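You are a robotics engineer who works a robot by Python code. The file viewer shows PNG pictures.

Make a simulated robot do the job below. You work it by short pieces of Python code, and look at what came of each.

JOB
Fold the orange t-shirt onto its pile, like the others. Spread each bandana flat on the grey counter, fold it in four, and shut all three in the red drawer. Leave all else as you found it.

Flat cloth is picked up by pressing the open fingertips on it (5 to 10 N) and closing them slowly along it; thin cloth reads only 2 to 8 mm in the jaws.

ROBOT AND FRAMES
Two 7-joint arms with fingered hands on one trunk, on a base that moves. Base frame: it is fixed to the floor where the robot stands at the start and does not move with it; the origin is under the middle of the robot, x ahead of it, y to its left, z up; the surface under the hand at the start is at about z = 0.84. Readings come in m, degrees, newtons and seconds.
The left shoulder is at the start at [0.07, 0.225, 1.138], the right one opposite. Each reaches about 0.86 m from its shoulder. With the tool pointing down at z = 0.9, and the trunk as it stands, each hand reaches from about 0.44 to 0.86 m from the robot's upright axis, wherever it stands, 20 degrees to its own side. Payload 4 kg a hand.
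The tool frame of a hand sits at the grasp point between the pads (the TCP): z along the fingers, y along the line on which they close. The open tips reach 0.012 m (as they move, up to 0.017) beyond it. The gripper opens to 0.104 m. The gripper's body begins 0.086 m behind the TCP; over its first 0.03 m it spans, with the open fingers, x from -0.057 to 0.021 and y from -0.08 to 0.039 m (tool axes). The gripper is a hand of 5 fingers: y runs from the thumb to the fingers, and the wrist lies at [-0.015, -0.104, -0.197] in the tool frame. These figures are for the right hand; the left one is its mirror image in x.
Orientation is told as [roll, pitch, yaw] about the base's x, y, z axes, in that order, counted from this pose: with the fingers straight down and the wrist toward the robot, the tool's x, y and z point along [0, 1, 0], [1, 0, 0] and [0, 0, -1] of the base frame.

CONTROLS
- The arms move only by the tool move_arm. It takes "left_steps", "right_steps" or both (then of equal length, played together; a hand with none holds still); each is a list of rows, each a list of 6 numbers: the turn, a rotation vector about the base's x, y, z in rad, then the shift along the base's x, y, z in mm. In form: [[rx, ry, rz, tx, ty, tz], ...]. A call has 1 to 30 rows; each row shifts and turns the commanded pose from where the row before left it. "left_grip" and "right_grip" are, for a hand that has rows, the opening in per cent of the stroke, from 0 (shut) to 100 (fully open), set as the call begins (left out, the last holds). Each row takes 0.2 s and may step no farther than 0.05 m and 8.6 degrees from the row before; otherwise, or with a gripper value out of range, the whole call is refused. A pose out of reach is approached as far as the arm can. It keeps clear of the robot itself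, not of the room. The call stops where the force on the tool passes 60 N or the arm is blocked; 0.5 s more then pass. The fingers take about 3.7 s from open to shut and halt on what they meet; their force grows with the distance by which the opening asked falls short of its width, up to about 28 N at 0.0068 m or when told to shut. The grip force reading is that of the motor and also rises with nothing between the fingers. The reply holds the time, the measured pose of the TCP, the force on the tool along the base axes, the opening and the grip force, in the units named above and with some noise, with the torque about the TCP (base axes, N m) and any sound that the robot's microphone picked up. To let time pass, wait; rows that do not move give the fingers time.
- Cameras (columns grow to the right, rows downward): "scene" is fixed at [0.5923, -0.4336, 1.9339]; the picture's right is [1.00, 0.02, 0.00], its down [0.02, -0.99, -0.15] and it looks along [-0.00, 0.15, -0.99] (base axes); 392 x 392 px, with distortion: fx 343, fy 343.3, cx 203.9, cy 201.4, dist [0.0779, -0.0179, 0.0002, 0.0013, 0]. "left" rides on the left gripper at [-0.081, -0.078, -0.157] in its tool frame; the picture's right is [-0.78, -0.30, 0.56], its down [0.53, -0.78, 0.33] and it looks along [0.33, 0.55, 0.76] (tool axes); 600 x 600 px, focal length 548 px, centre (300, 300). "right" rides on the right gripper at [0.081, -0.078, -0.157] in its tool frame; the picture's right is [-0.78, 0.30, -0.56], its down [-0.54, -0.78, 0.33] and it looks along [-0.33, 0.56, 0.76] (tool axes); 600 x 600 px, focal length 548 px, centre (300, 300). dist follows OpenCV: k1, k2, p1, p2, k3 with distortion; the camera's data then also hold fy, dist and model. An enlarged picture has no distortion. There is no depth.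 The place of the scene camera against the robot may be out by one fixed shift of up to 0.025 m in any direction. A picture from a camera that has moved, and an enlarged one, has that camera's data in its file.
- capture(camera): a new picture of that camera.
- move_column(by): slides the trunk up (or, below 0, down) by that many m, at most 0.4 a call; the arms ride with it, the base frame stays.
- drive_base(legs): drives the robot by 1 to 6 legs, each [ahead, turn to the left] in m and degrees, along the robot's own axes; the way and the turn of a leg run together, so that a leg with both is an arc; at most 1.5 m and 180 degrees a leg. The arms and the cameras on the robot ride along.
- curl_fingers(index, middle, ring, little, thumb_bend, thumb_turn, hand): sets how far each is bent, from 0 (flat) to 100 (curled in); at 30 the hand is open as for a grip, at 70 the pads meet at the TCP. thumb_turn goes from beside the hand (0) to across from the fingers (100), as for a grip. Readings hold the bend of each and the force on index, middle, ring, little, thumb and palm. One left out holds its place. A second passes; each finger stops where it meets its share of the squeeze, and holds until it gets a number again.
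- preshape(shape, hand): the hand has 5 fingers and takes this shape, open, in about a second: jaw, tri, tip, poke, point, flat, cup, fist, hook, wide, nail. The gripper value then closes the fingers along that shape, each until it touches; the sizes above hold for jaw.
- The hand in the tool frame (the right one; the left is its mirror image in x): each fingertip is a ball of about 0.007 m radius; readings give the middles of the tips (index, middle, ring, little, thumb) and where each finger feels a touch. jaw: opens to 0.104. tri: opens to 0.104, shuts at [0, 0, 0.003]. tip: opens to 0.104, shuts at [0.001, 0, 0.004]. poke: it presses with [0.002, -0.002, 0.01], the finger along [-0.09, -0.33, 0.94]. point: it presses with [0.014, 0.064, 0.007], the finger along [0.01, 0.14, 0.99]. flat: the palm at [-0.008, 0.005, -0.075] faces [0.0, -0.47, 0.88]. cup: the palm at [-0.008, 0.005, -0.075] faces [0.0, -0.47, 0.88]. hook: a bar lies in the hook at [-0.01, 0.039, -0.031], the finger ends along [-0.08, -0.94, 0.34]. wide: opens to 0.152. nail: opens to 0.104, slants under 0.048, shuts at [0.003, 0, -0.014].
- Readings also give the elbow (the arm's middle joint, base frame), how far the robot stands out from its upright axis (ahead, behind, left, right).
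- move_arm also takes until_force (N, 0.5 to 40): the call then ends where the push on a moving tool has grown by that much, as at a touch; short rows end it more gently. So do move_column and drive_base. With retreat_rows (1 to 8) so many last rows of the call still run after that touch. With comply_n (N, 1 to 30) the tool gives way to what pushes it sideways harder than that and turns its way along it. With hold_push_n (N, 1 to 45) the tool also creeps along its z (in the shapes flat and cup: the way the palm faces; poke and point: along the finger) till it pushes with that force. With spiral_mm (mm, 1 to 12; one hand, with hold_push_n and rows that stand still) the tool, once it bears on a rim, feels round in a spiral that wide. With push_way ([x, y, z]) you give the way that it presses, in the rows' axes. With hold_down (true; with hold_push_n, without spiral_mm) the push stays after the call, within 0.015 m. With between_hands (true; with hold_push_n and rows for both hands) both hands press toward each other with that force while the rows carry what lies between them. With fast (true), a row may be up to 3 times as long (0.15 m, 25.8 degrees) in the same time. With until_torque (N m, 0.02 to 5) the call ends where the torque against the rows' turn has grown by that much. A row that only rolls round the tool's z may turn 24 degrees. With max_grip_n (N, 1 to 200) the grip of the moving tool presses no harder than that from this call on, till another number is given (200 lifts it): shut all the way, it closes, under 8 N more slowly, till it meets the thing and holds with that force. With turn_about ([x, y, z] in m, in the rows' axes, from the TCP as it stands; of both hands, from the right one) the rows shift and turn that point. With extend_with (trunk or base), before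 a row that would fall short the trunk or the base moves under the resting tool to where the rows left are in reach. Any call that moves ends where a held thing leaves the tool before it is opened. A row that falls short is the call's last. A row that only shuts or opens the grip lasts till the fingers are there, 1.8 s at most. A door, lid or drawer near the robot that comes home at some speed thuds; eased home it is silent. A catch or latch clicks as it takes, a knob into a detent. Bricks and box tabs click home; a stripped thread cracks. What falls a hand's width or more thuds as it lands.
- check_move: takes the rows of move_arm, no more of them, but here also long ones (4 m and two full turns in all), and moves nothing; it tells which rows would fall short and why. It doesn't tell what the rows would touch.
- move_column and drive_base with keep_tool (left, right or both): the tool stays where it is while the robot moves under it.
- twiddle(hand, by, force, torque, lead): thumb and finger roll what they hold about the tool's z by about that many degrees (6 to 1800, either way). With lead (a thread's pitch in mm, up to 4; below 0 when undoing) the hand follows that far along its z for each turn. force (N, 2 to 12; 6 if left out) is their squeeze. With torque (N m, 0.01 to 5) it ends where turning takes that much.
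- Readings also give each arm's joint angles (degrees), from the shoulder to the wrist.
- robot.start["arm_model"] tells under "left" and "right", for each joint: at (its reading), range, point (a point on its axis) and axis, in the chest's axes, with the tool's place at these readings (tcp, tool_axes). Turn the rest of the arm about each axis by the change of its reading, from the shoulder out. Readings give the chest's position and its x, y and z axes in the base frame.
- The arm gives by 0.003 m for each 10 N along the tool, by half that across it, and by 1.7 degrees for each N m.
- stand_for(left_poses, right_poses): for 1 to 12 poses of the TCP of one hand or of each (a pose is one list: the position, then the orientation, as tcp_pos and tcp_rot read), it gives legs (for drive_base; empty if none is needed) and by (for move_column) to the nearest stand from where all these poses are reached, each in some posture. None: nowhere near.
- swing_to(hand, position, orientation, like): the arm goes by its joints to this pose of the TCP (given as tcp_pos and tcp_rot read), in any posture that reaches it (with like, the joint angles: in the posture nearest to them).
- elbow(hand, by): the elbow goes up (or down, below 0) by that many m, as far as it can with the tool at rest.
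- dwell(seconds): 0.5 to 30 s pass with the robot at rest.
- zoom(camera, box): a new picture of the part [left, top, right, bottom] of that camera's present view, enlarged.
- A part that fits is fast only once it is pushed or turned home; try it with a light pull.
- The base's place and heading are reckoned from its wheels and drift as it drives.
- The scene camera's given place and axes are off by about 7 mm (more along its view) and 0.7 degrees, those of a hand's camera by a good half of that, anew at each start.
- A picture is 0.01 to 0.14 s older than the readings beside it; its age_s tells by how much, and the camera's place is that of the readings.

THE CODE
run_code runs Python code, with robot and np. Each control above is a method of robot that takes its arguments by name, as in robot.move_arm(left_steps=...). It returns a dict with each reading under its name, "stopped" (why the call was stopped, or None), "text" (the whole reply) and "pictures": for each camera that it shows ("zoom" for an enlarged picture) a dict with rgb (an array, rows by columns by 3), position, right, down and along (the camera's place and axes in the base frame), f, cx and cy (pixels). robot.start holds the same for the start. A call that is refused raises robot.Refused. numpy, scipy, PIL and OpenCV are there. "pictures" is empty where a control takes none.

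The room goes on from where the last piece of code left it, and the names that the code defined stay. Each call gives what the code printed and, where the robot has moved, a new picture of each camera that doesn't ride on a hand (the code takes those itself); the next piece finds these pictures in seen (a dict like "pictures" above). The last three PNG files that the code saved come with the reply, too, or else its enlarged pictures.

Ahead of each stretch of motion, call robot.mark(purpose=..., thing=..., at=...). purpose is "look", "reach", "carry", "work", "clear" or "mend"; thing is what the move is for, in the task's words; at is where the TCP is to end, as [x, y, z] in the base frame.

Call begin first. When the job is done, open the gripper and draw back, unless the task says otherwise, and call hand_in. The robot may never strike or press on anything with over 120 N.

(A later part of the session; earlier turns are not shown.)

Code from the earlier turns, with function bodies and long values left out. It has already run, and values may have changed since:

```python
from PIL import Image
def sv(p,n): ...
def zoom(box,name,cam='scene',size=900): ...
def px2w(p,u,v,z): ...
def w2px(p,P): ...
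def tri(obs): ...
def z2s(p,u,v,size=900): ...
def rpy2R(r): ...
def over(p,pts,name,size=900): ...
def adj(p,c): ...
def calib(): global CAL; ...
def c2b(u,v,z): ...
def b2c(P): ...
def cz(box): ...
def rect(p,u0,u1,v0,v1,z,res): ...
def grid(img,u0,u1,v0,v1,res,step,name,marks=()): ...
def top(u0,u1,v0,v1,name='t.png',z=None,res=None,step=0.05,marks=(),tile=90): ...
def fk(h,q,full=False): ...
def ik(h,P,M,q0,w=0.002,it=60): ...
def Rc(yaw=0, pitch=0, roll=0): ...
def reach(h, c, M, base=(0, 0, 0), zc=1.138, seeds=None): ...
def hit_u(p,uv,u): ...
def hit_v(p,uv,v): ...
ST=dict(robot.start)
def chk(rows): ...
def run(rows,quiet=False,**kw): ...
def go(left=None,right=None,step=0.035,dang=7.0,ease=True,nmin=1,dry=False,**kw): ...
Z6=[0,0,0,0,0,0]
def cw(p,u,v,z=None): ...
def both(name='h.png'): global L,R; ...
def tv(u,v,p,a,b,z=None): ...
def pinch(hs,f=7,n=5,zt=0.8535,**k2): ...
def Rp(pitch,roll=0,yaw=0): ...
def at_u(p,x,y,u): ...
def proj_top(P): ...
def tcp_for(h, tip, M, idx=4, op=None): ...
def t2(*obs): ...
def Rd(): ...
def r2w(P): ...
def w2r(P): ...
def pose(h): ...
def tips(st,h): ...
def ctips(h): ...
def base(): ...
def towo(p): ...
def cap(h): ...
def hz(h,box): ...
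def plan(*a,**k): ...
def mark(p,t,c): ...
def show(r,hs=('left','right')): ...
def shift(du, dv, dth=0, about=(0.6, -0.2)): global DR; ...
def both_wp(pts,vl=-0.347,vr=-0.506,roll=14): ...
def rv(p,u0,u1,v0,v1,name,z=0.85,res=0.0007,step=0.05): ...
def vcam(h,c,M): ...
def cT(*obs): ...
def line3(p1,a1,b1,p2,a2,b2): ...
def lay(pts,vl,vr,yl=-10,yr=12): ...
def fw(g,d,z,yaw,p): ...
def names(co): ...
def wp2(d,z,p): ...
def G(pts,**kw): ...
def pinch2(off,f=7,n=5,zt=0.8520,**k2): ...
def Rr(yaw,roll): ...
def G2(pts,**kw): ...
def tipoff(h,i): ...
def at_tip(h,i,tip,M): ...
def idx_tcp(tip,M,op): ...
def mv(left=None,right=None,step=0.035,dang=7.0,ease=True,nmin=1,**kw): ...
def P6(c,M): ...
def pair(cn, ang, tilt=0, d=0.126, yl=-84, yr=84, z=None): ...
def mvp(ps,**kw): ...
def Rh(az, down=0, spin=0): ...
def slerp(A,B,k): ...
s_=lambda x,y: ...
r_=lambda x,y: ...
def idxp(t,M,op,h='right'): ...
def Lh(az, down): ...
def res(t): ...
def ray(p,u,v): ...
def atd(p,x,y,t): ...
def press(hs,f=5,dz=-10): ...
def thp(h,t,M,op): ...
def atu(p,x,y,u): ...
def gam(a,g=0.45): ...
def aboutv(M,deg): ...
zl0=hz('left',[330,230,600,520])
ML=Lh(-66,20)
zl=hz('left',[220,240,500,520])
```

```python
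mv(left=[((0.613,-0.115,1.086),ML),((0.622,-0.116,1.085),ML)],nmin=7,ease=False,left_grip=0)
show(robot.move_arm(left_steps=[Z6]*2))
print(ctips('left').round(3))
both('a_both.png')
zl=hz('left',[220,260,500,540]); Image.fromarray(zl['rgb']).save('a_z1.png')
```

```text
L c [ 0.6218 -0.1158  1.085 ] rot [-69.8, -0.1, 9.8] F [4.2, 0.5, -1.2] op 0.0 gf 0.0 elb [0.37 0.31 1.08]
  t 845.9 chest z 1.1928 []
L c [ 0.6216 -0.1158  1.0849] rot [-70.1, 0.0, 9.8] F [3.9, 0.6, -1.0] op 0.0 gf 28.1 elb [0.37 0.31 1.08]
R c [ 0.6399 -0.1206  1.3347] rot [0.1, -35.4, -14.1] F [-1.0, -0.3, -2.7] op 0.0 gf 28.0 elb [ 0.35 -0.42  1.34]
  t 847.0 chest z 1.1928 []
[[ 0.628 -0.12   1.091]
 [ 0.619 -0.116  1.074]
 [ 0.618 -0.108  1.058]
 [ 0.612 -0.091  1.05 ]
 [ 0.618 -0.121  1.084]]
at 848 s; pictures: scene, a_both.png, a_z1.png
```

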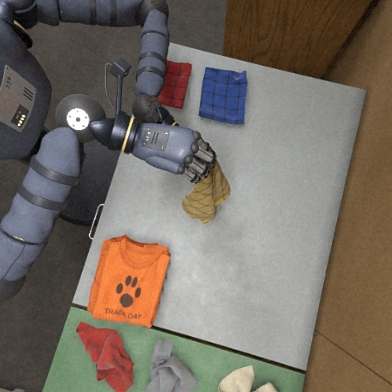

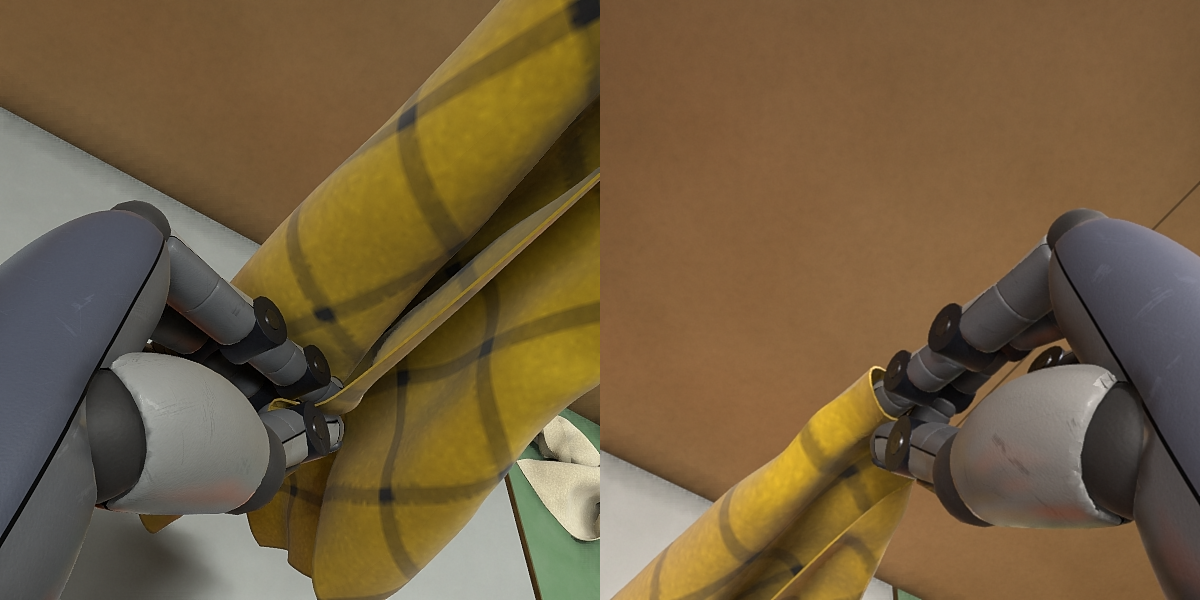

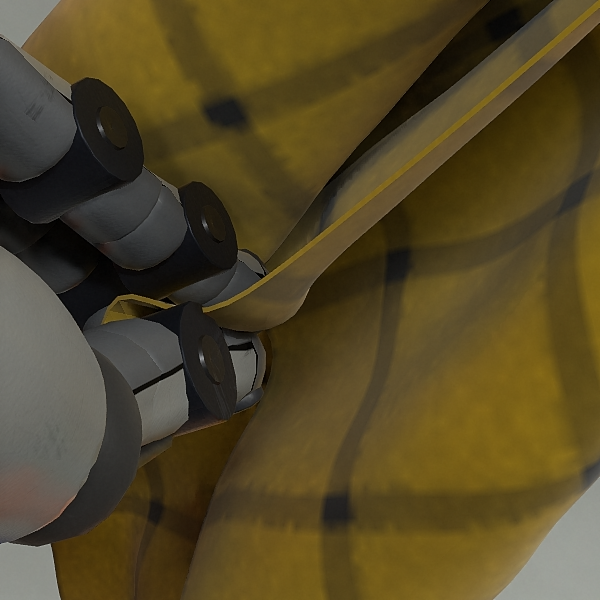

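```python
ML0=pose('left')[1]; MR0=pose('right')[1]; ML1=Rc(-10,35); MR1=Rc(35,30)
wl=[];wr=[]
for k,d,c in [(0.2,0.245,(0.635,-0.10,1.215)),(0.4,0.24,(0.635,-0.085,1.22)),(0.6,0.24,(0.635,-0.07,1.225)),(0.8,0.24,(0.635,-0.06,1.235)),(1.0,0.24,(0.635,-0.055,1.245))]:
    a=np.radians(1+139*k); e=np.array([0,np.sin(a),-np.cos(a)]); c=np.array(c)
    wl.append((tuple(c+e*d/2),slerp(ML0,ML1,k))); wr.append((tuple(c-e*d/2),slerp(MR0,MR1,k)))
for a,b in zip(wl,wr): print(np.round(a[0],3),np.round(b[0],3))
mark('work','yellow bandana',wl[-1][0])
mv(left=wl,right=wr,step=0.022,dang=5)
both('a_both.png')
```

```text
[ 0.635 -0.041  1.108] [ 0.635 -0.159  1.322]
[0.635 0.015 1.154] [ 0.635 -0.185  1.286]
[0.635 0.049 1.213] [ 0.635 -0.189  1.237]
[0.635 0.051 1.28 ] [ 0.635 -0.171  1.19 ]
[0.635 0.022 1.337] [ 0.635 -0.132  1.153]
L c [0.6352 0.0217 1.3322] rot [0.3, -34.4, -24.2] F [0.9, -3.0, -8.1] op 0.0 gf 27.8 elb [0.34 0.34 1.33]
R c [ 0.6336 -0.1293  1.1592] rot [0.1, -30.5, 20.8] F [39.9, 35.8, 35.6] op 0.0 gf 27.6 elb [ 0.32 -0.51  1.23]
  t 851.9 chest z 1.1934 []
at 852 s; pictures: scene, a_both.png
```

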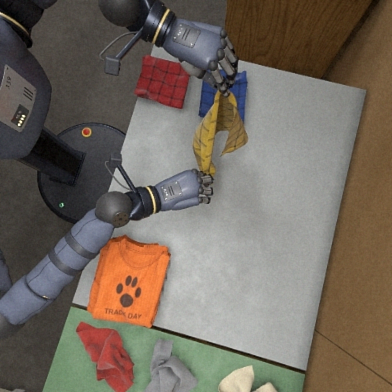

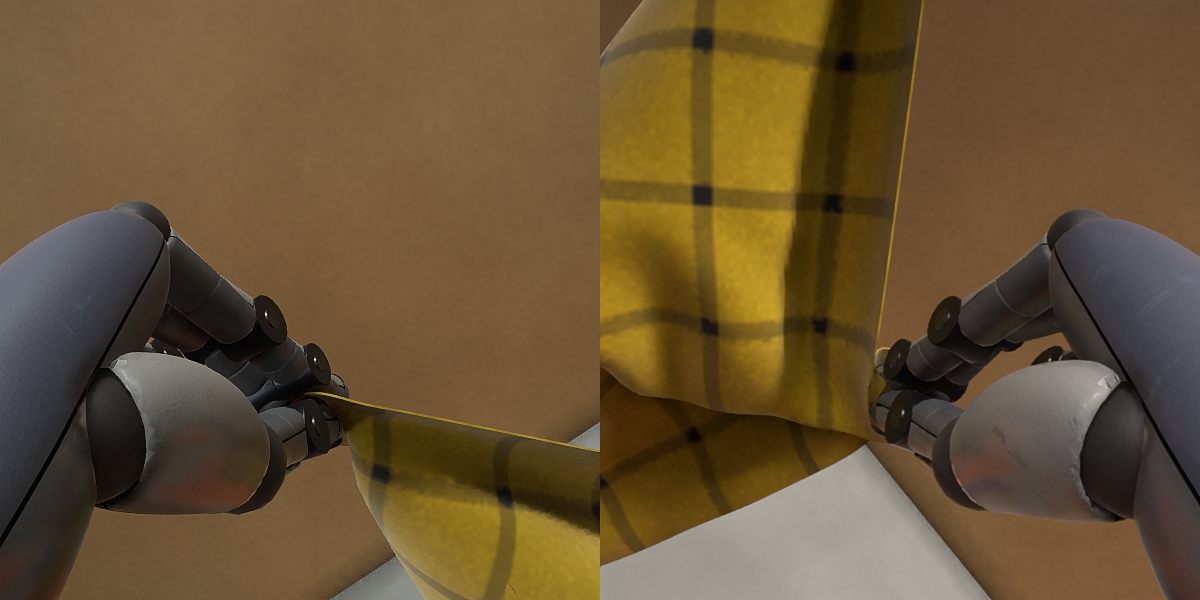

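```python
c,M=pose('right')
mark('clear','yellow bandana',(0.56,-0.16,1.12))
mv(right=[((c[0],c[1]+0.010,c[2]+0.012),M)],nmin=7,ease=False,right_grip=45)
print(ST['right_joint angles'],ST['right_finger forces'],ST['left_ft_force'],ST['left_grip_force'])
both('a_both.png')
```

```text
R c [ 0.635  -0.1217  1.165 ] rot [-0.2, -29.9, 20.7] F [-1.1, -0.7, -0.1] op 0.0478 gf 0.0 elb [ 0.33 -0.5   1.23]
  t 853.8 chest z 1.1941 []
[99.1, 45.6, -85.4, 106.8, 60.0, -41.4, 42.8] [0.0, 0.0, 0.1, 0.0, 0.0, 0.0] [2.4, 0.8, -2.0] 28.0
at 854 s; pictures: scene, a_both.png
```

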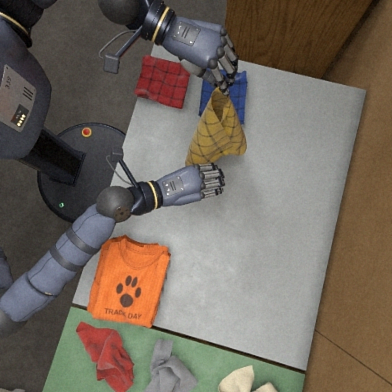

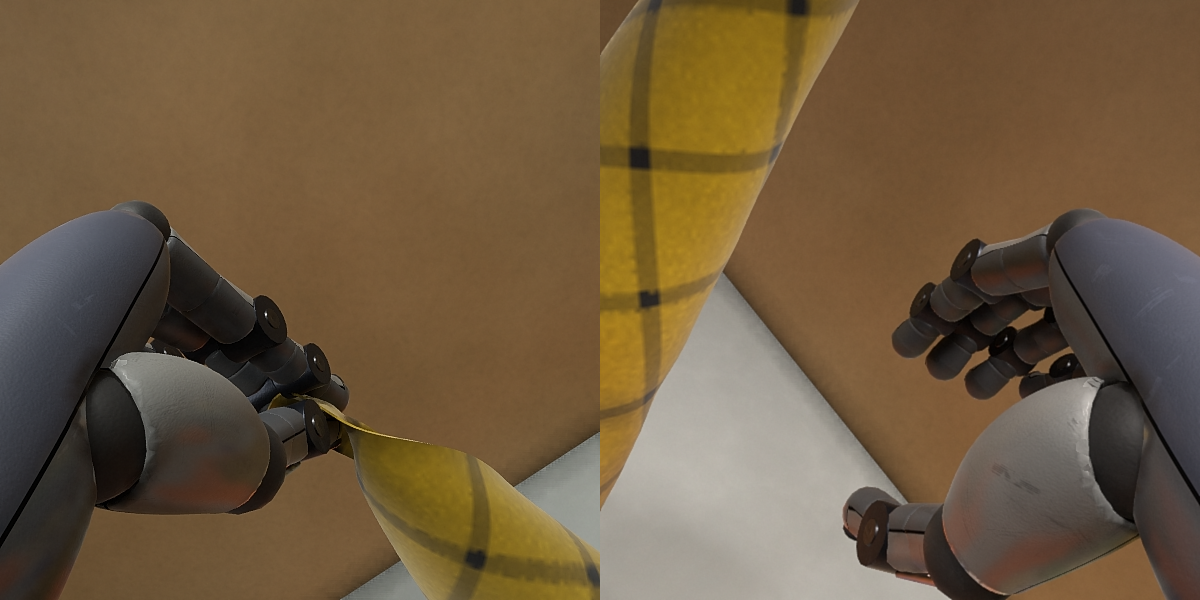

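```python
mark('reach','yellow bandana',(0.62,0.0,1.05))
mv(right=[((0.58,-0.135,1.11),slerp(pose('right')[1],Rh(68,12),0.5)),((0.53,-0.125,1.05),Rh(68,12))],step=0.025,dang=6)
both('a_both.png')
zr=hz('right',[0,180,360,540]); p=cz([170,70,270,190])
Image.fromarray(np.hstack([zr['rgb'],np.array(Image.fromarray(p['rgb']).resize((600,600)))])).save('a_z1.png')
```

```text
R c [ 0.53   -0.1241  1.0508] rot [78.2, 0.0, -36.4] F [1.1, -1.8, 0.4] op 0.0478 gf 0.0 elb [ 0.21 -0.53  1.02]
  t 857.8 chest z 1.1939 []
at 858 s; pictures: scene, a_both.png, a_z1.png
```

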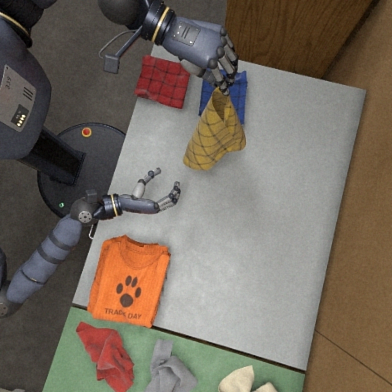

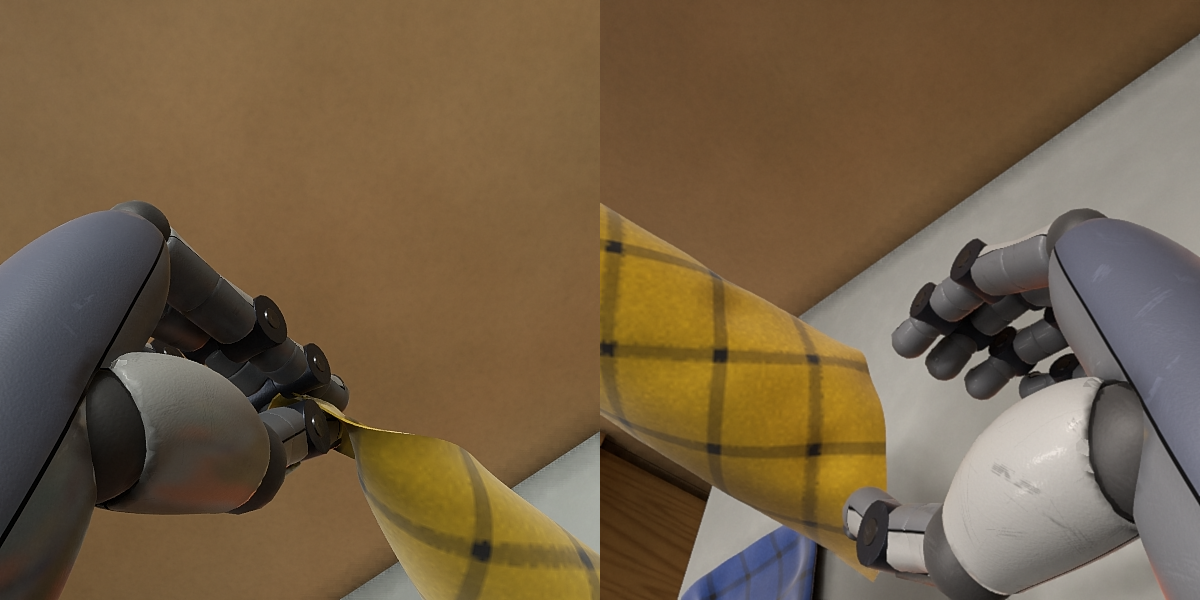

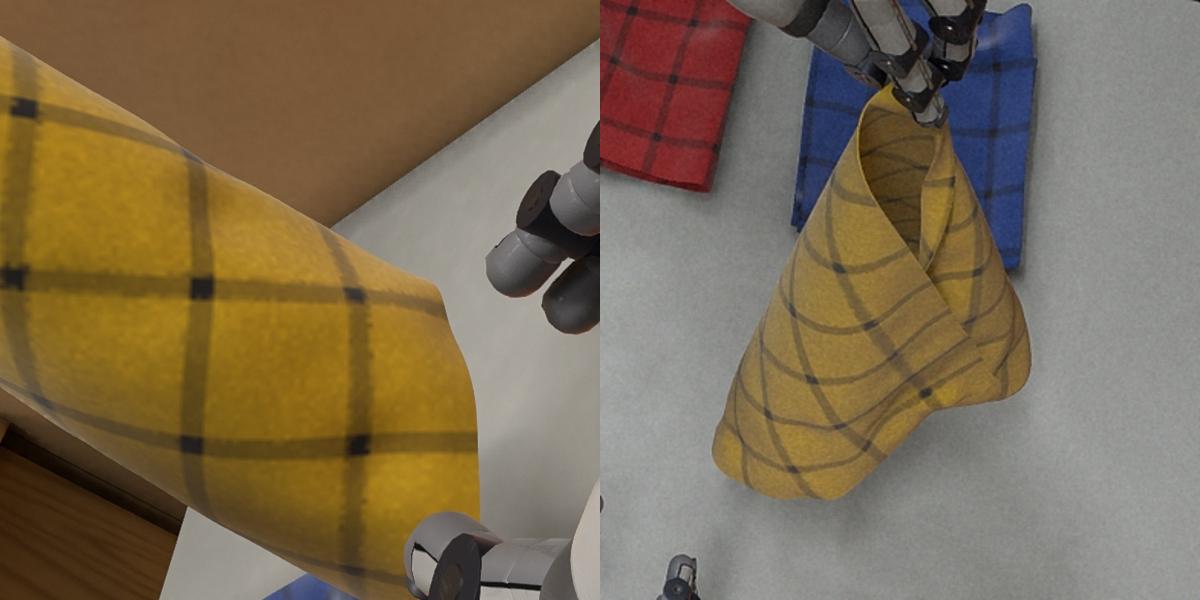

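```python
p=cz([195,100,255,175]); Image.fromarray(p['rgb']).resize((784,784)).save('a_z1.png')
for zc in (1.19,1.32,1.43):
    print(zc)
    for yaw,pt,c in [(-90,35,(0.55,-0.03,1.33)),(-110,35,(0.50,-0.03,1.33)),(-130,35,(0.46,-0.03,1.33)),(-130,55,(0.44,-0.05,1.33)),(-130,15,(0.48,-0.03,1.33)),(-150,15,(0.46,-0.03,1.33))]:
        print('  ',yaw,pt,c,reach('left',c,Rc(yaw,pt),base(),zc))
    print('  R',[reach('right',(0.49,-0.07,1.035),Rh(az,15),base(),zc) for az in (80,100)])
```

```text
1.19
   -90 35 (0.55, -0.03, 1.33) (np.float64(0.0001), array([ 88.,  23., -34.,  76., 114., -82., -28.]), array([0.4 , 0.28, 1.19]))
   -110 35 (0.5, -0.03, 1.33) (np.float64(0.0), array([ 89.,  19., -34.,  70., 127., -93., -37.]), array([0.41, 0.26, 1.2 ]))
   -130 35 (0.46, -0.03, 1.33) (np.float64(0.0), array([  91.,   13.,  -36.,   64.,  138., -105.,  -44.]), array([0.42, 0.23, 1.21]))
   -130 55 (0.44, -0.05, 1.33) (np.float64(0.0), array([ 78.,  14., -32.,  75., 146., -89., -43.]), array([0.41, 0.24, 1.14]))
   -130 15 (0.48, -0.03, 1.33) (np.float64(0.0002), array([ 105.,   12.,  -51.,   54.,  135., -113.,  -53.]), array([0.4 , 0.22, 1.29]))
   -150 15 (0.46, -0.03, 1.33) (np.float64(0.0212), array([ 117.,   14.,  -81.,   55.,  162., -113.,  -75.]), array([0.38, 0.23, 1.34]))
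  R [(np.float64(0.0), array([  9.,  21., -21., 133.,  34., -52.,  77.]), array([ 0.15, -0.39,  0.89])), (np.float64(0.0), array([-64., 141.,  32., 121., 105.,  34.,  69.]), array([ 0.33, -0.48,  1.29]))]
1.32
   -90 35 (0.55, -0.03, 1.33) (np.float64(0.0), array([ 69.,  28., -35.,  89., 111., -74., -35.]), array([0.38, 0.31, 1.23]))
   -110 35 (0.5, -0.03, 1.33) (np.float64(0.0), array([ 71.,  25., -36.,  84., 125., -87., -45.]), array([0.39, 0.3 , 1.24]))
   -130 35 (0.46, -0.03, 1.33) (np.float64(0.0), array([  74.,   19.,  -39.,   78.,  134., -100.,  -53.]), array([0.4 , 0.27, 1.25]))
   -130 55 (0.44, -0.05, 1.33) (np.float64(0.0001), array([ 63.,  19., -36.,  83., 144., -89., -55.]), array([0.38, 0.26, 1.19]))
   -130 15 (0.48, -0.03, 1.33) (np.float64(0.0), array([  84.,   16.,  -44.,   74.,  123., -108.,  -53.]), array([0.41, 0.24, 1.3 ]))
   -150 15 (0.46, -0.03, 1.33) (np.float64(0.0001), array([  93.,   15.,  -61.,   68.,  139., -113.,  -71.]), array([0.42, 0.24, 1.35]))
  R [(np.float64(0.0), array([ -3.,  22., -24., 118.,  42., -29.,  58.]), array([ 0.09, -0.39,  1.01])), (np.float64(0.0), array([  7.,  25., -23., 107.,  83., -42.,  25.]), array([ 0.14, -0.41,  1.02]))]
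1.43
   -90 35 (0.55, -0.03, 1.33) (np.float64(0.0), array([ 56.,  31., -37.,  92., 110., -69., -46.]), array([0.34, 0.33, 1.28]))
   -110 35 (0.5, -0.03, 1.33) (np.float64(0.0), array([ 59.,  28., -39.,  88., 122., -83., -56.]), array([0.36, 0.31, 1.29]))
   -130 35 (0.46, -0.03, 1.33) (np.float64(0.0), array([ 62.,  23., -43.,  82., 130., -98., -64.]), array([0.38, 0.28, 1.3 ]))
   -130 55 (0.44, -0.05, 1.33) (np.float64(0.0), array([ 52.,  20., -40.,  82., 140., -92., -67.]), array([0.35, 0.27, 1.25]))
   -130 15 (0.48, -0.03, 1.33) (np.float64(0.0), array([  71.,   20.,  -47.,   82.,  117., -103.,  -60.]), array([0.4 , 0.27, 1.34]))
   -150 15 (0.46, -0.03, 1.33) (np.float64(0.0), array([  75.,   15.,  -53.,   76.,  124., -113.,  -73.]), array([0.41, 0.24, 1.36]))
  R [(np.float64(0.0), array([  2.,  29., -40.,  99.,  65.,  -4.,  39.]), array([ 0.11, -0.43,  1.14])), (np.float64(0.0), array([  5.,  20., -25.,  88.,  99., -40.,  -4.]), array([ 0.13, -0.39,  1.12]))]
at 858 s; pictures: a_z1.png
```

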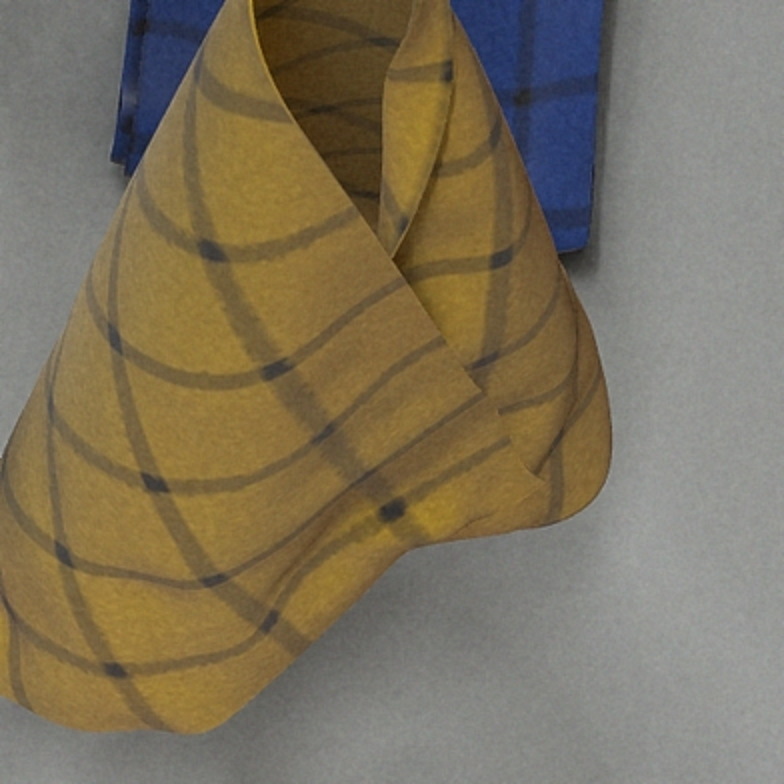

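```python
show(robot.move_column(by=0.13,keep_tool='both'))
wl=[((0.60,0.015,1.335),Rc(-45,38)),((0.545,0.0,1.335),Rc(-90,42)),((0.49,-0.02,1.335),Rc(-133,45))]
wr=[((0.48,-0.17,1.05),Rh(72,14)),((0.43,-0.19,1.05),Rh(76,16)),((0.39,-0.17,1.05),Rh(82,18))]
go(left=wl,right=wr,step=0.015,dang=5,dry=True)
mv(left=wl,right=wr,step=0.015,dang=5)
robot.dwell(seconds=1.0)
both('a_both.png')
p=cz([110,70,210,190]); Image.fromarray(p['rgb']).save('a_z1.png')
```

```text
L c [0.6357 0.0223 1.336 ] rot [0.0, -35.0, -24.0] F [2.3, 0.7, -2.4] op 0.0 gf 27.7 elb [0.35 0.36 1.4 ]
R c [ 0.5302 -0.1241  1.0498] rot [78.1, 0.0, -36.3] F [0.5, -2.8, -1.6] op 0.0478 gf 0.0 elb [ 0.15 -0.5   1.09]
  t 860.8 chest z 1.322 []
27 rows every row is in reach
left fingertips at the last pose, as now bent (base frame): [[0.473, -0.135, 1.334], [0.486, -0.147, 1.332], [0.496, -0.162, 1.335], [0.51, -0.17, 1.345], [0.482, -0.137, 1.33]]
right fingertips at the last pose, as now bent (base frame): [[0.378, -0.266, 1.055], [0.376, -0.271, 1.039], [0.373, -0.278, 1.024], [0.368, -0.295, 1.013], [0.319, -0.245, 1.05]]
L c [ 0.4894 -0.0204  1.3353] rot [0.0, -44.9, -147.6] F [3.0, 0.7, 0.7] op 0.0 gf 27.8 elb [0.4  0.26 1.27]
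R c [ 0.3902 -0.1709  1.0502] rot [72.1, 0.0, -22.2] F [3.2, -2.0, -1.5] op 0.0478 gf 0.1 elb [ 0.06 -0.57  1.17]
  t 866.8 chest z 1.3229 []
at 868 s; pictures: scene, a_both.png, a_z1.png
```

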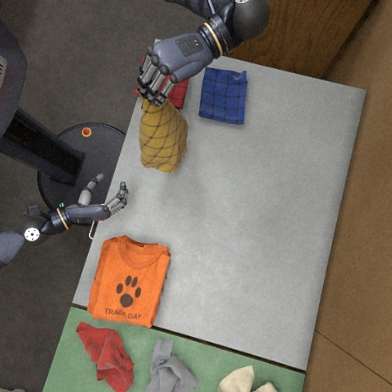

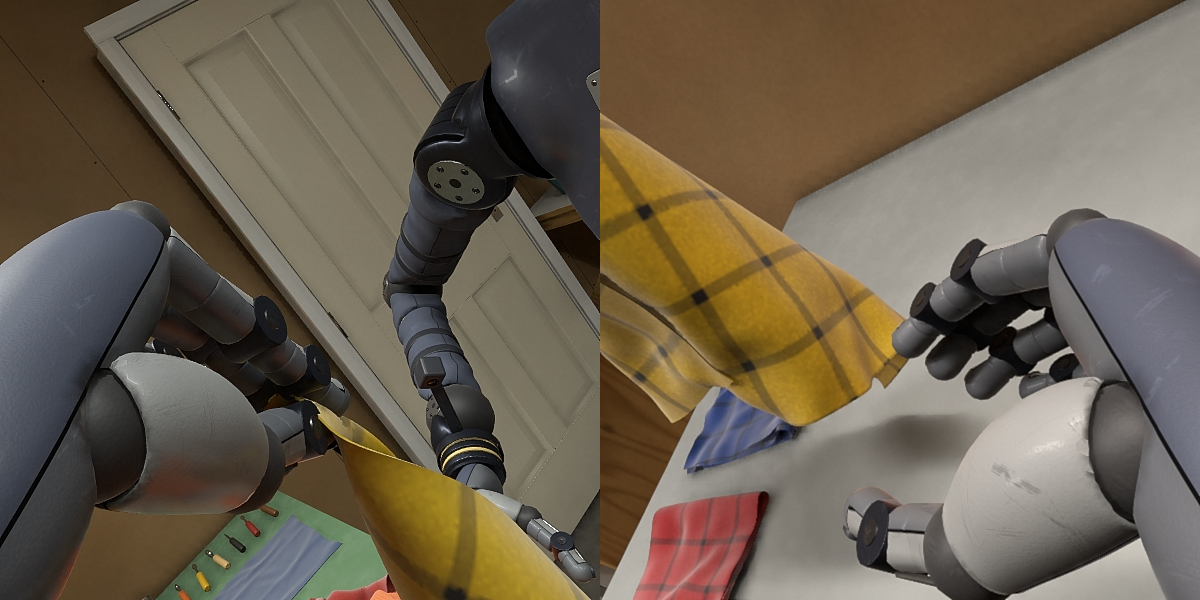

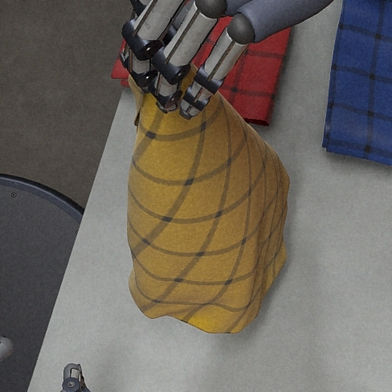

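```python
zr0=hz('right',[0,240,220,460]); Image.fromarray(zr0['rgb']).save('a_z1.png')
R=cap('right'); print(b2c(R['position']).round(3))
for nm,xy in dict(corner=(122,388),edge=(60,320),edge_top=(3,280),dot1=(64,352),dot2=(39,377),bot=(72,422),pl_dot=(100,296),pl_dot2=(148,366)).items():
    print(nm,[atd(R,*xy,t).round(3) for t in (0.32,0.36,0.40,0.44)])
```

```text
[ 0.3   -0.281  1.179]
corner [array([ 0.438, -0.029,  1.039]), array([0.455, 0.003, 1.022]), array([0.473, 0.035, 1.005]), array([0.49 , 0.066, 0.987])]
edge [array([ 0.455, -0.018,  1.084]), array([0.475, 0.015, 1.072]), array([0.494, 0.048, 1.061]), array([0.514, 0.081, 1.049])]
edge_top [array([ 0.459, -0.011,  1.117]), array([0.479, 0.023, 1.11 ]), array([0.499, 0.057, 1.102]), array([0.519, 0.091, 1.094])]
dot1 [array([ 0.443, -0.015,  1.073]), array([0.461, 0.018, 1.059]), array([0.479, 0.051, 1.046]), array([0.497, 0.084, 1.033])]
dot2 [array([ 0.428, -0.007,  1.074]), array([0.444, 0.027, 1.061]), array([0.46 , 0.061, 1.048]), array([0.476, 0.096, 1.035])]
bot [array([ 0.415, -0.012,  1.049]), array([0.429, 0.021, 1.033]), array([0.443, 0.055, 1.016]), array([0.458, 0.089, 1.   ])]
pl_dot [array([ 0.473, -0.032,  1.077]), array([ 4.950e-01, -1.000e-03,  1.065e+00]), array([0.517, 0.03 , 1.052]), array([0.538, 0.061, 1.039])]
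pl_dot2 [array([ 0.453, -0.039,  1.036]), array([ 0.472, -0.008,  1.018]), array([0.491, 0.022, 1.001]), array([0.51 , 0.052, 0.983])]
at 871 s; pictures: a_z1.png
```

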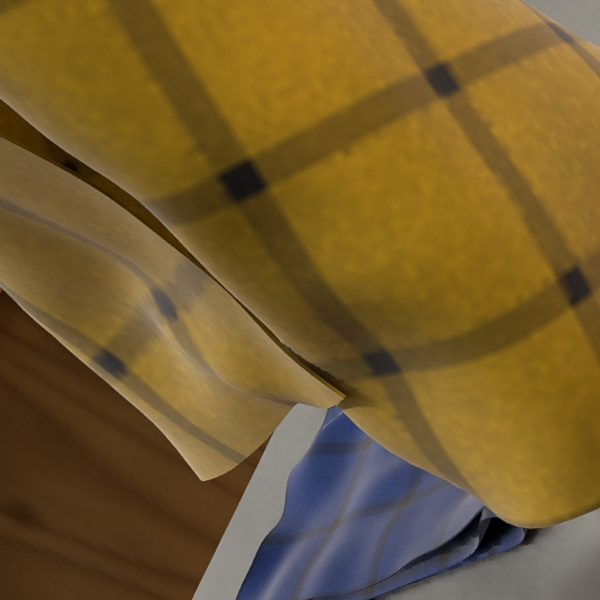

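```python
zr0=hz('right',[0,240,220,460])
mv(right=[((0.385,-0.085,1.085),Rh(60,20))],step=0.02,right_grip=38)
both('a_both.png'); print(ctips('right').round(3))
zr=hz('right',[40,180,400,540]); Image.fromarray(np.hstack([zr0['rgb'],zr['rgb']])).save('a_z1.png')
```

```text
Traceback (most recent call last):
  File "code306", line 2, in <module>
    mv(right=[((0.385,-0.085,1.085),Rh(60,20))],step=0.02,right_grip=38)
    ~~^^^^^^^^^^^^^^^^^^^^^^^^^^^^^^^^^^^^^^^^^^^^^^^^^^^^^^^^^^^^^^^^^^
  File "code177", line 6, in mv
    if 'every row is in reach' not in t: raise RuntimeError('NOT RUN: '+t.split('\n')[0])
                                         ^^^^^^^^^^^^^^^^^^^^^^^^^^^^^^^^^^^^^^^^^^^^^^^^
RuntimeError: NOT RUN: right hand would fall short: row 6 (row 6: joint 4 at its end (1 is at the shoulder); short by 0.014 m and 3.0 degrees; the last pose is in reach with the trunk moved by 0.05 m; with extend_with the robot looks for a place from which the rows are in reach)
at 871 s; pictures: scene, 2210_zoom.png
```

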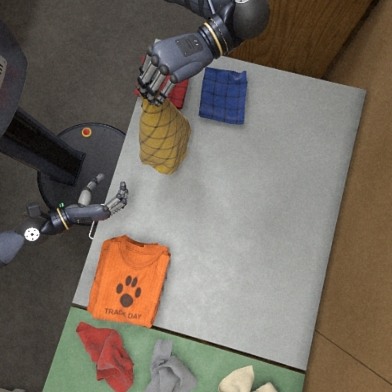

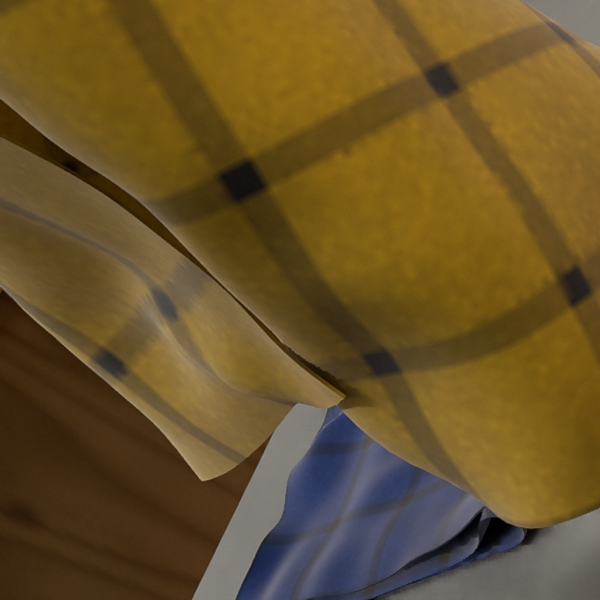

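```python
show(robot.drive_base(legs=[[-0.05,0]],keep_tool='both')); print(base())
zr0=hz('right',[0,240,220,460])
mv(right=[((0.385,-0.085,1.08),Rh(62,14))],step=0.02,right_grip=38)
both('a_both.png'); print(ctips('right').round(3))
zr=hz('right',[40,180,400,540]); Image.fromarray(np.hstack([zr0['rgb'],zr['rgb']])).save('a_z1.png')
```

```text
L c [ 0.4883 -0.02    1.3361] rot [0.0, -44.9, -147.5] F [0.8, 0.0, 1.3] op 0.0 gf 28.4 elb [0.36 0.22 1.3 ]
R c [ 0.3893 -0.1706  1.0505] rot [72.2, -0.1, -22.2] F [0.7, -1.2, -2.3] op 0.0478 gf 0.1 elb [ 0.06 -0.57  1.17]
  t 872.4 chest z 1.3229 []
(-0.0317, -0.053, -0.2)
R c [ 0.3854 -0.0844  1.0801] rot [76.2, 0.1, -42.3] F [0.3, -2.1, -3.0] op 0.0403 gf 0.0 elb [ 0.04 -0.47  1.05]
  t 874.9 chest z 1.3228 []
[[ 0.412 -0.092  1.084]
 [ 0.41  -0.096  1.069]
 [ 0.407 -0.102  1.053]
 [ 0.402 -0.118  1.041]
 [ 0.362 -0.07   1.08 ]]
at 875 s; pictures: scene, a_both.png, a_z1.png
```

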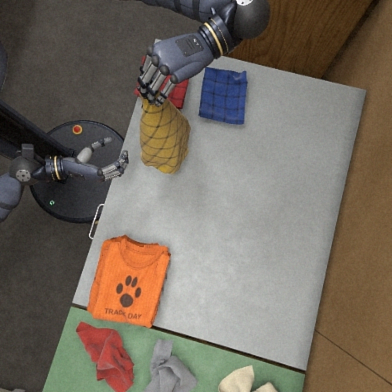

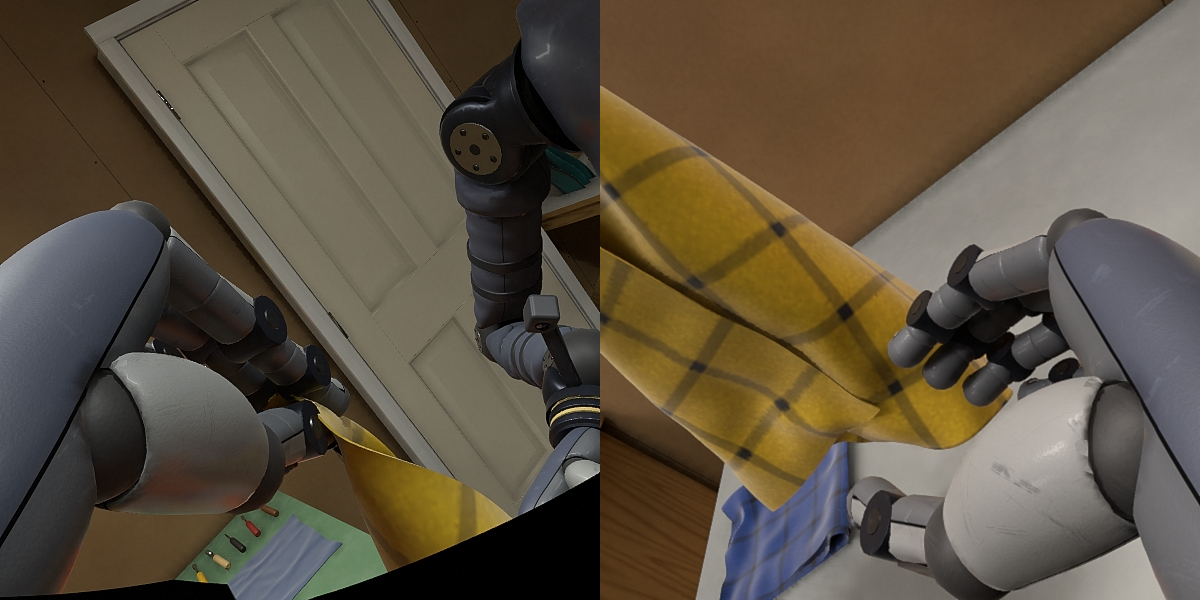

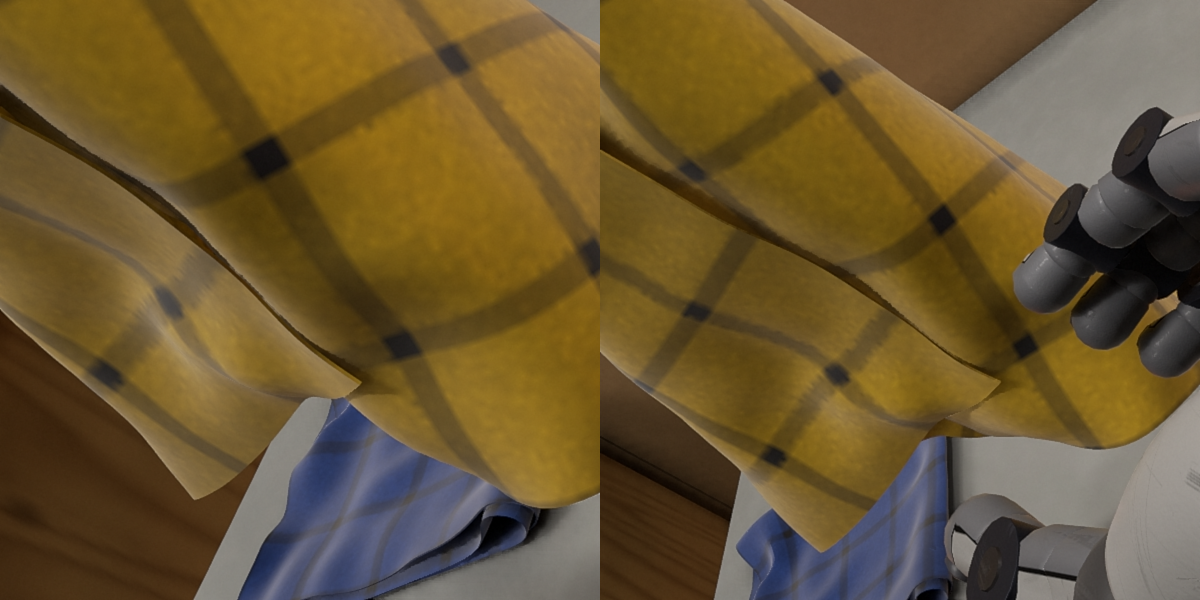

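```python
for nm,a,b in [('corner',(361,382),(401,382)),('edge1',(211,252),(292,314)),('dot1',(168,301),(236,373)),('dot2',(106,374),(173,456)),('bot@2',(245,467),(277,503)),('bot@1',(318,397),(352,417)),('pl dot',(266,157),(341,218)),('pl dot2',(400,346),(424,346)),('pl dot up',(454,59),(410,158))]:
    print(nm,t2((zr0,*a),(zr,*b)))
print([atd(zr,153,232,t).round(3) for t in (0.26,0.28,0.30)],[atd(zr,96,311,t).round(3) for t in (0.26,0.28,0.30)],[atd(zr,92,170,t).round(3) for t in (0.26,0.28,0.30)],[atd(zr,232,82,t).round(3) for t in (0.26,0.28,0.30)])
```

```text
corner (array([ 0.432 , -0.0504,  1.048 ]), array([0.0002, 0.0002]))
edge1 (array([ 0.4413, -0.0402,  1.0811]), array([0.0006, 0.0006]))
dot1 (array([ 0.4452, -0.0095,  1.072 ]), array([0., 0.]))
dot2 (array([0.4437, 0.0294, 1.0605]), array([0., 0.]))
bot@2 (array([0.4373, 0.0171, 1.0276]), array([0.0001, 0.0001]))
bot@1 (array([ 0.4369, -0.0273,  1.0423]), array([0.0003, 0.0003]))
pl dot (array([ 0.445 , -0.0696,  1.0934]), array([0.0002, 0.0002]))
pl dot2 (array([ 0.4368, -0.0609,  1.0499]), array([0.0001, 0.0001]))
pl dot up (array([ 0.48  , -0.0812,  1.0762]), array([0.0004, 0.0004]))
[array([ 0.459, -0.022,  1.116]), array([ 0.475, -0.011,  1.11 ]), array([4.900e-01, 1.000e-03, 1.103e+00])] [array([ 0.443, -0.002,  1.115]), array([0.457, 0.011, 1.109]), array([0.471, 0.023, 1.102])] [array([ 0.466, -0.021,  1.138]), array([ 0.482, -0.01 ,  1.133]), array([0.498, 0.002, 1.128])] [array([ 0.485, -0.059,  1.126]), array([ 0.502, -0.051,  1.121]), array([ 0.519, -0.043,  1.115])]
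at 875 s; pictures: none, as the robot has not moved
```

```python
MR=Rh(78,14)
mv(right=[idxp((0.422,-0.072,1.074),MR,38),idxp((0.445,-0.066,1.074),MR,38),idxp((0.463,-0.063,1.074),MR,38)],step=0.009)
print(ctips('right').round(3))
both('a_both.png')
zr=hz('right',[100,220,400,520]); Image.fromarray(zr['rgb']).save('a_z1.png')
```

```text
R c [ 0.4362 -0.0641  1.0682] rot [75.5, 0.0, -26.1] F [2.4, -2.5, 0.9] op 0.0403 gf 0.1 elb [ 0.13 -0.5   1.09]
  t 877.0 chest z 1.3228 []
[[ 0.464 -0.064  1.073]
 [ 0.462 -0.068  1.057]
 [ 0.462 -0.076  1.041]
 [ 0.461 -0.092  1.03 ]
 [ 0.41  -0.056  1.068]]
at 878 s; pictures: scene, a_both.png, a_z1.png
```

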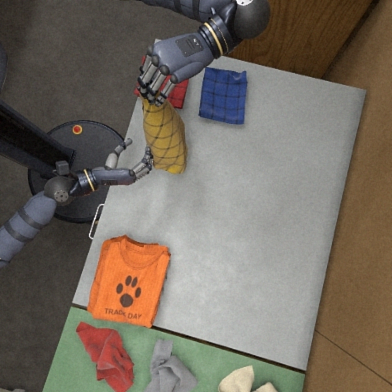

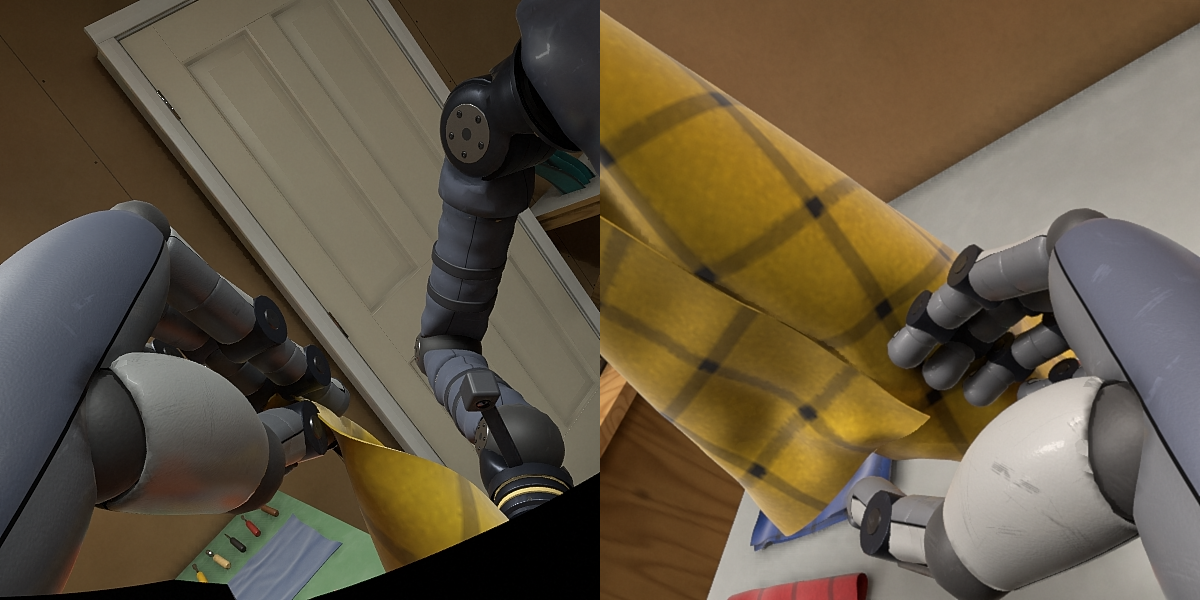

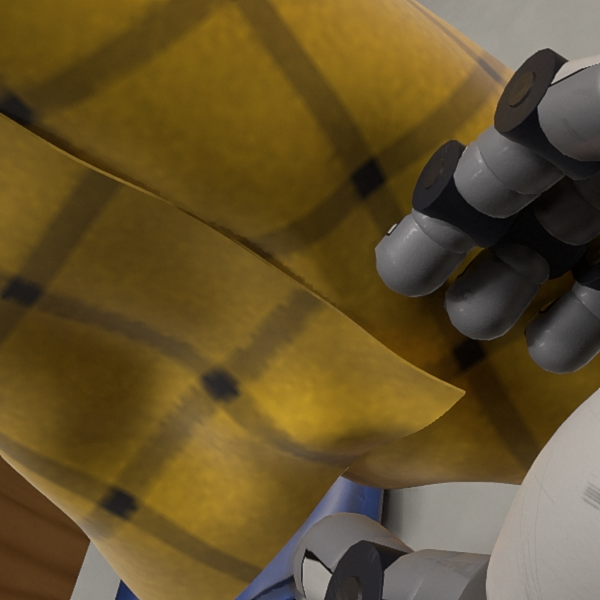

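```python
print('corner',cw(zr,465,392,1.048),'edge1',cw(zr,315,295,1.081),'dot1',cw(zr,220,385,1.072),'dot2',cw(zr,118,503,1.0605),'pl dot',cw(zr,368,178,1.0934),'pl dot2',cw(zr,468,355,1.05))
```

```text
corner [ 0.4491 -0.0602  1.048 ] edge1 [ 0.4538 -0.0493  1.081 ] dot1 [ 0.4489 -0.0168  1.072 ] dot2 [0.4367 0.0224 1.0605] pl dot [ 0.4634 -0.0704  1.0934] pl dot2 [ 0.4559 -0.0615  1.05  ]
at 878 s; pictures: none, as the robot has not moved
```

```python
mv(right=[idxp((0.470,-0.055,1.073),MR,38),idxp((0.470,-0.032,1.071),MR,38)],step=0.007)
print(ctips('right').round(3))
both('a_both.png')
zr=hz('right',[130,240,410,520]); Image.fromarray(zr['rgb']).save('a_z1.png')
```

```text
R c [ 0.4429 -0.0327  1.0675] rot [76.2, -0.1, -26.4] F [1.2, -1.3, -1.5] op 0.0403 gf 0.1 elb [ 0.14 -0.47  1.07]
  t 879.2 chest z 1.3229 []
[[ 0.47  -0.033  1.072]
 [ 0.469 -0.037  1.056]
 [ 0.469 -0.044  1.04 ]
 [ 0.468 -0.061  1.029]
 [ 0.416 -0.025  1.068]]
at 880 s; pictures: scene, a_both.png, a_z1.png
```

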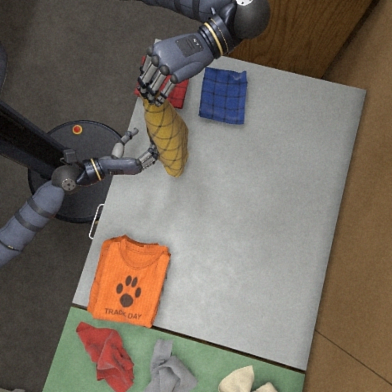

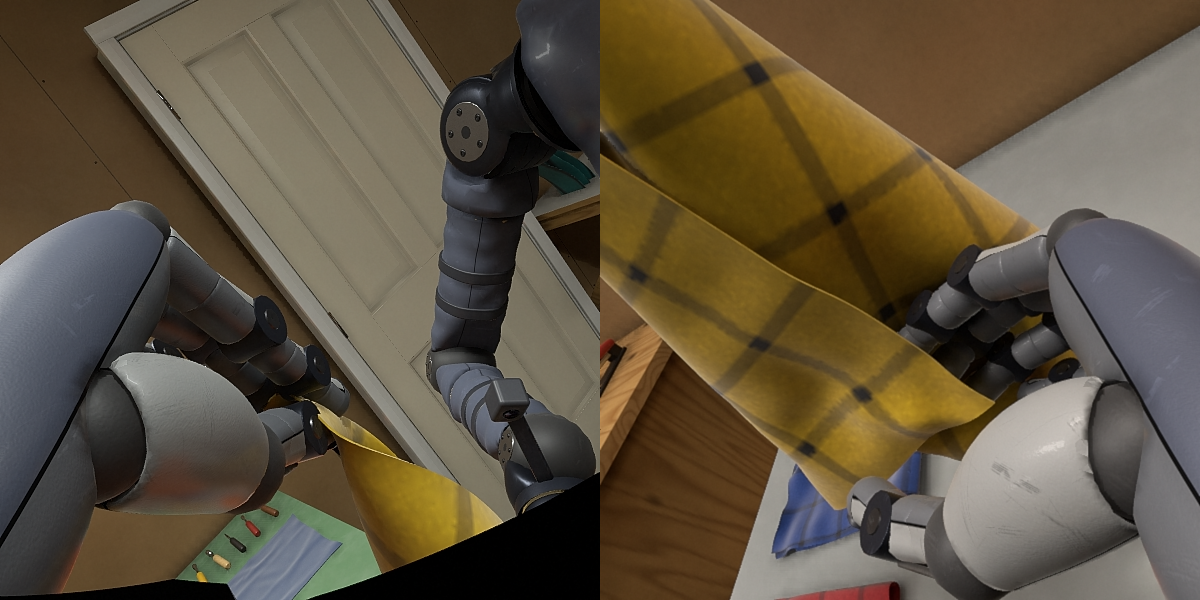

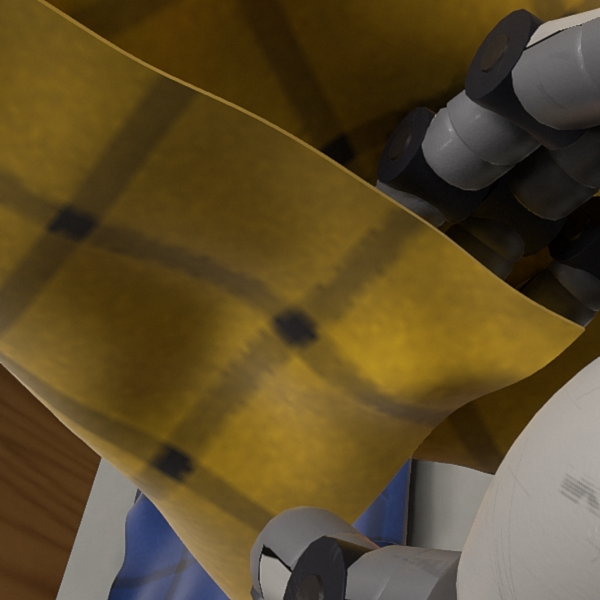

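```python
e1=cw(zr,412,212,1.081); co=cw(zr,585,328,1.048); print('corner',co,'edge1',e1,'dot1',cw(zr,295,328,1.072))
vt=(e1[1]+co[1])/2+0.024; print(vt)
mv(right=[((0.452,vt,1.0665),MR),((0.457,vt,1.066),MR)],nmin=7,ease=False,right_grip=0)
show(robot.move_arm(right_steps=[Z6]*2))
print(ctips('right').round(3))
both('a_both.png')
zr=hz('right',[130,260,410,540]); Image.fromarray(zr['rgb']).save('a_z1.png')
```

```text
corner [ 0.4562 -0.06    1.048 ] edge1 [ 0.4615 -0.0486  1.081 ] dot1 [ 0.4552 -0.0172  1.072 ]
-0.0303
R c [ 0.4566 -0.0306  1.0659] rot [76.2, -0.1, -26.4] F [2.7, -2.9, -1.1] op 0.0 gf 0.1 elb [ 0.15 -0.46  1.07]
  t 883.0 chest z 1.3229 []
L c [ 0.4899 -0.0199  1.3355] rot [0.0, -44.9, -147.5] F [2.9, -0.7, 0.2] op 0.0 gf 28.6 elb [0.37 0.22 1.3 ]
R c [ 0.4567 -0.0303  1.0657] rot [76.2, -0.1, -26.4] F [2.8, -3.0, -1.3] op 0.0 gf 27.9 elb [ 0.15 -0.46  1.07]
  t 883.9 chest z 1.3229 []
[[ 0.461 -0.026  1.071]
 [ 0.457 -0.03   1.054]
 [ 0.455 -0.037  1.039]
 [ 0.454 -0.052  1.027]
 [ 0.452 -0.027  1.064]]
at 885 s; pictures: scene, a_both.png, a_z1.png
```

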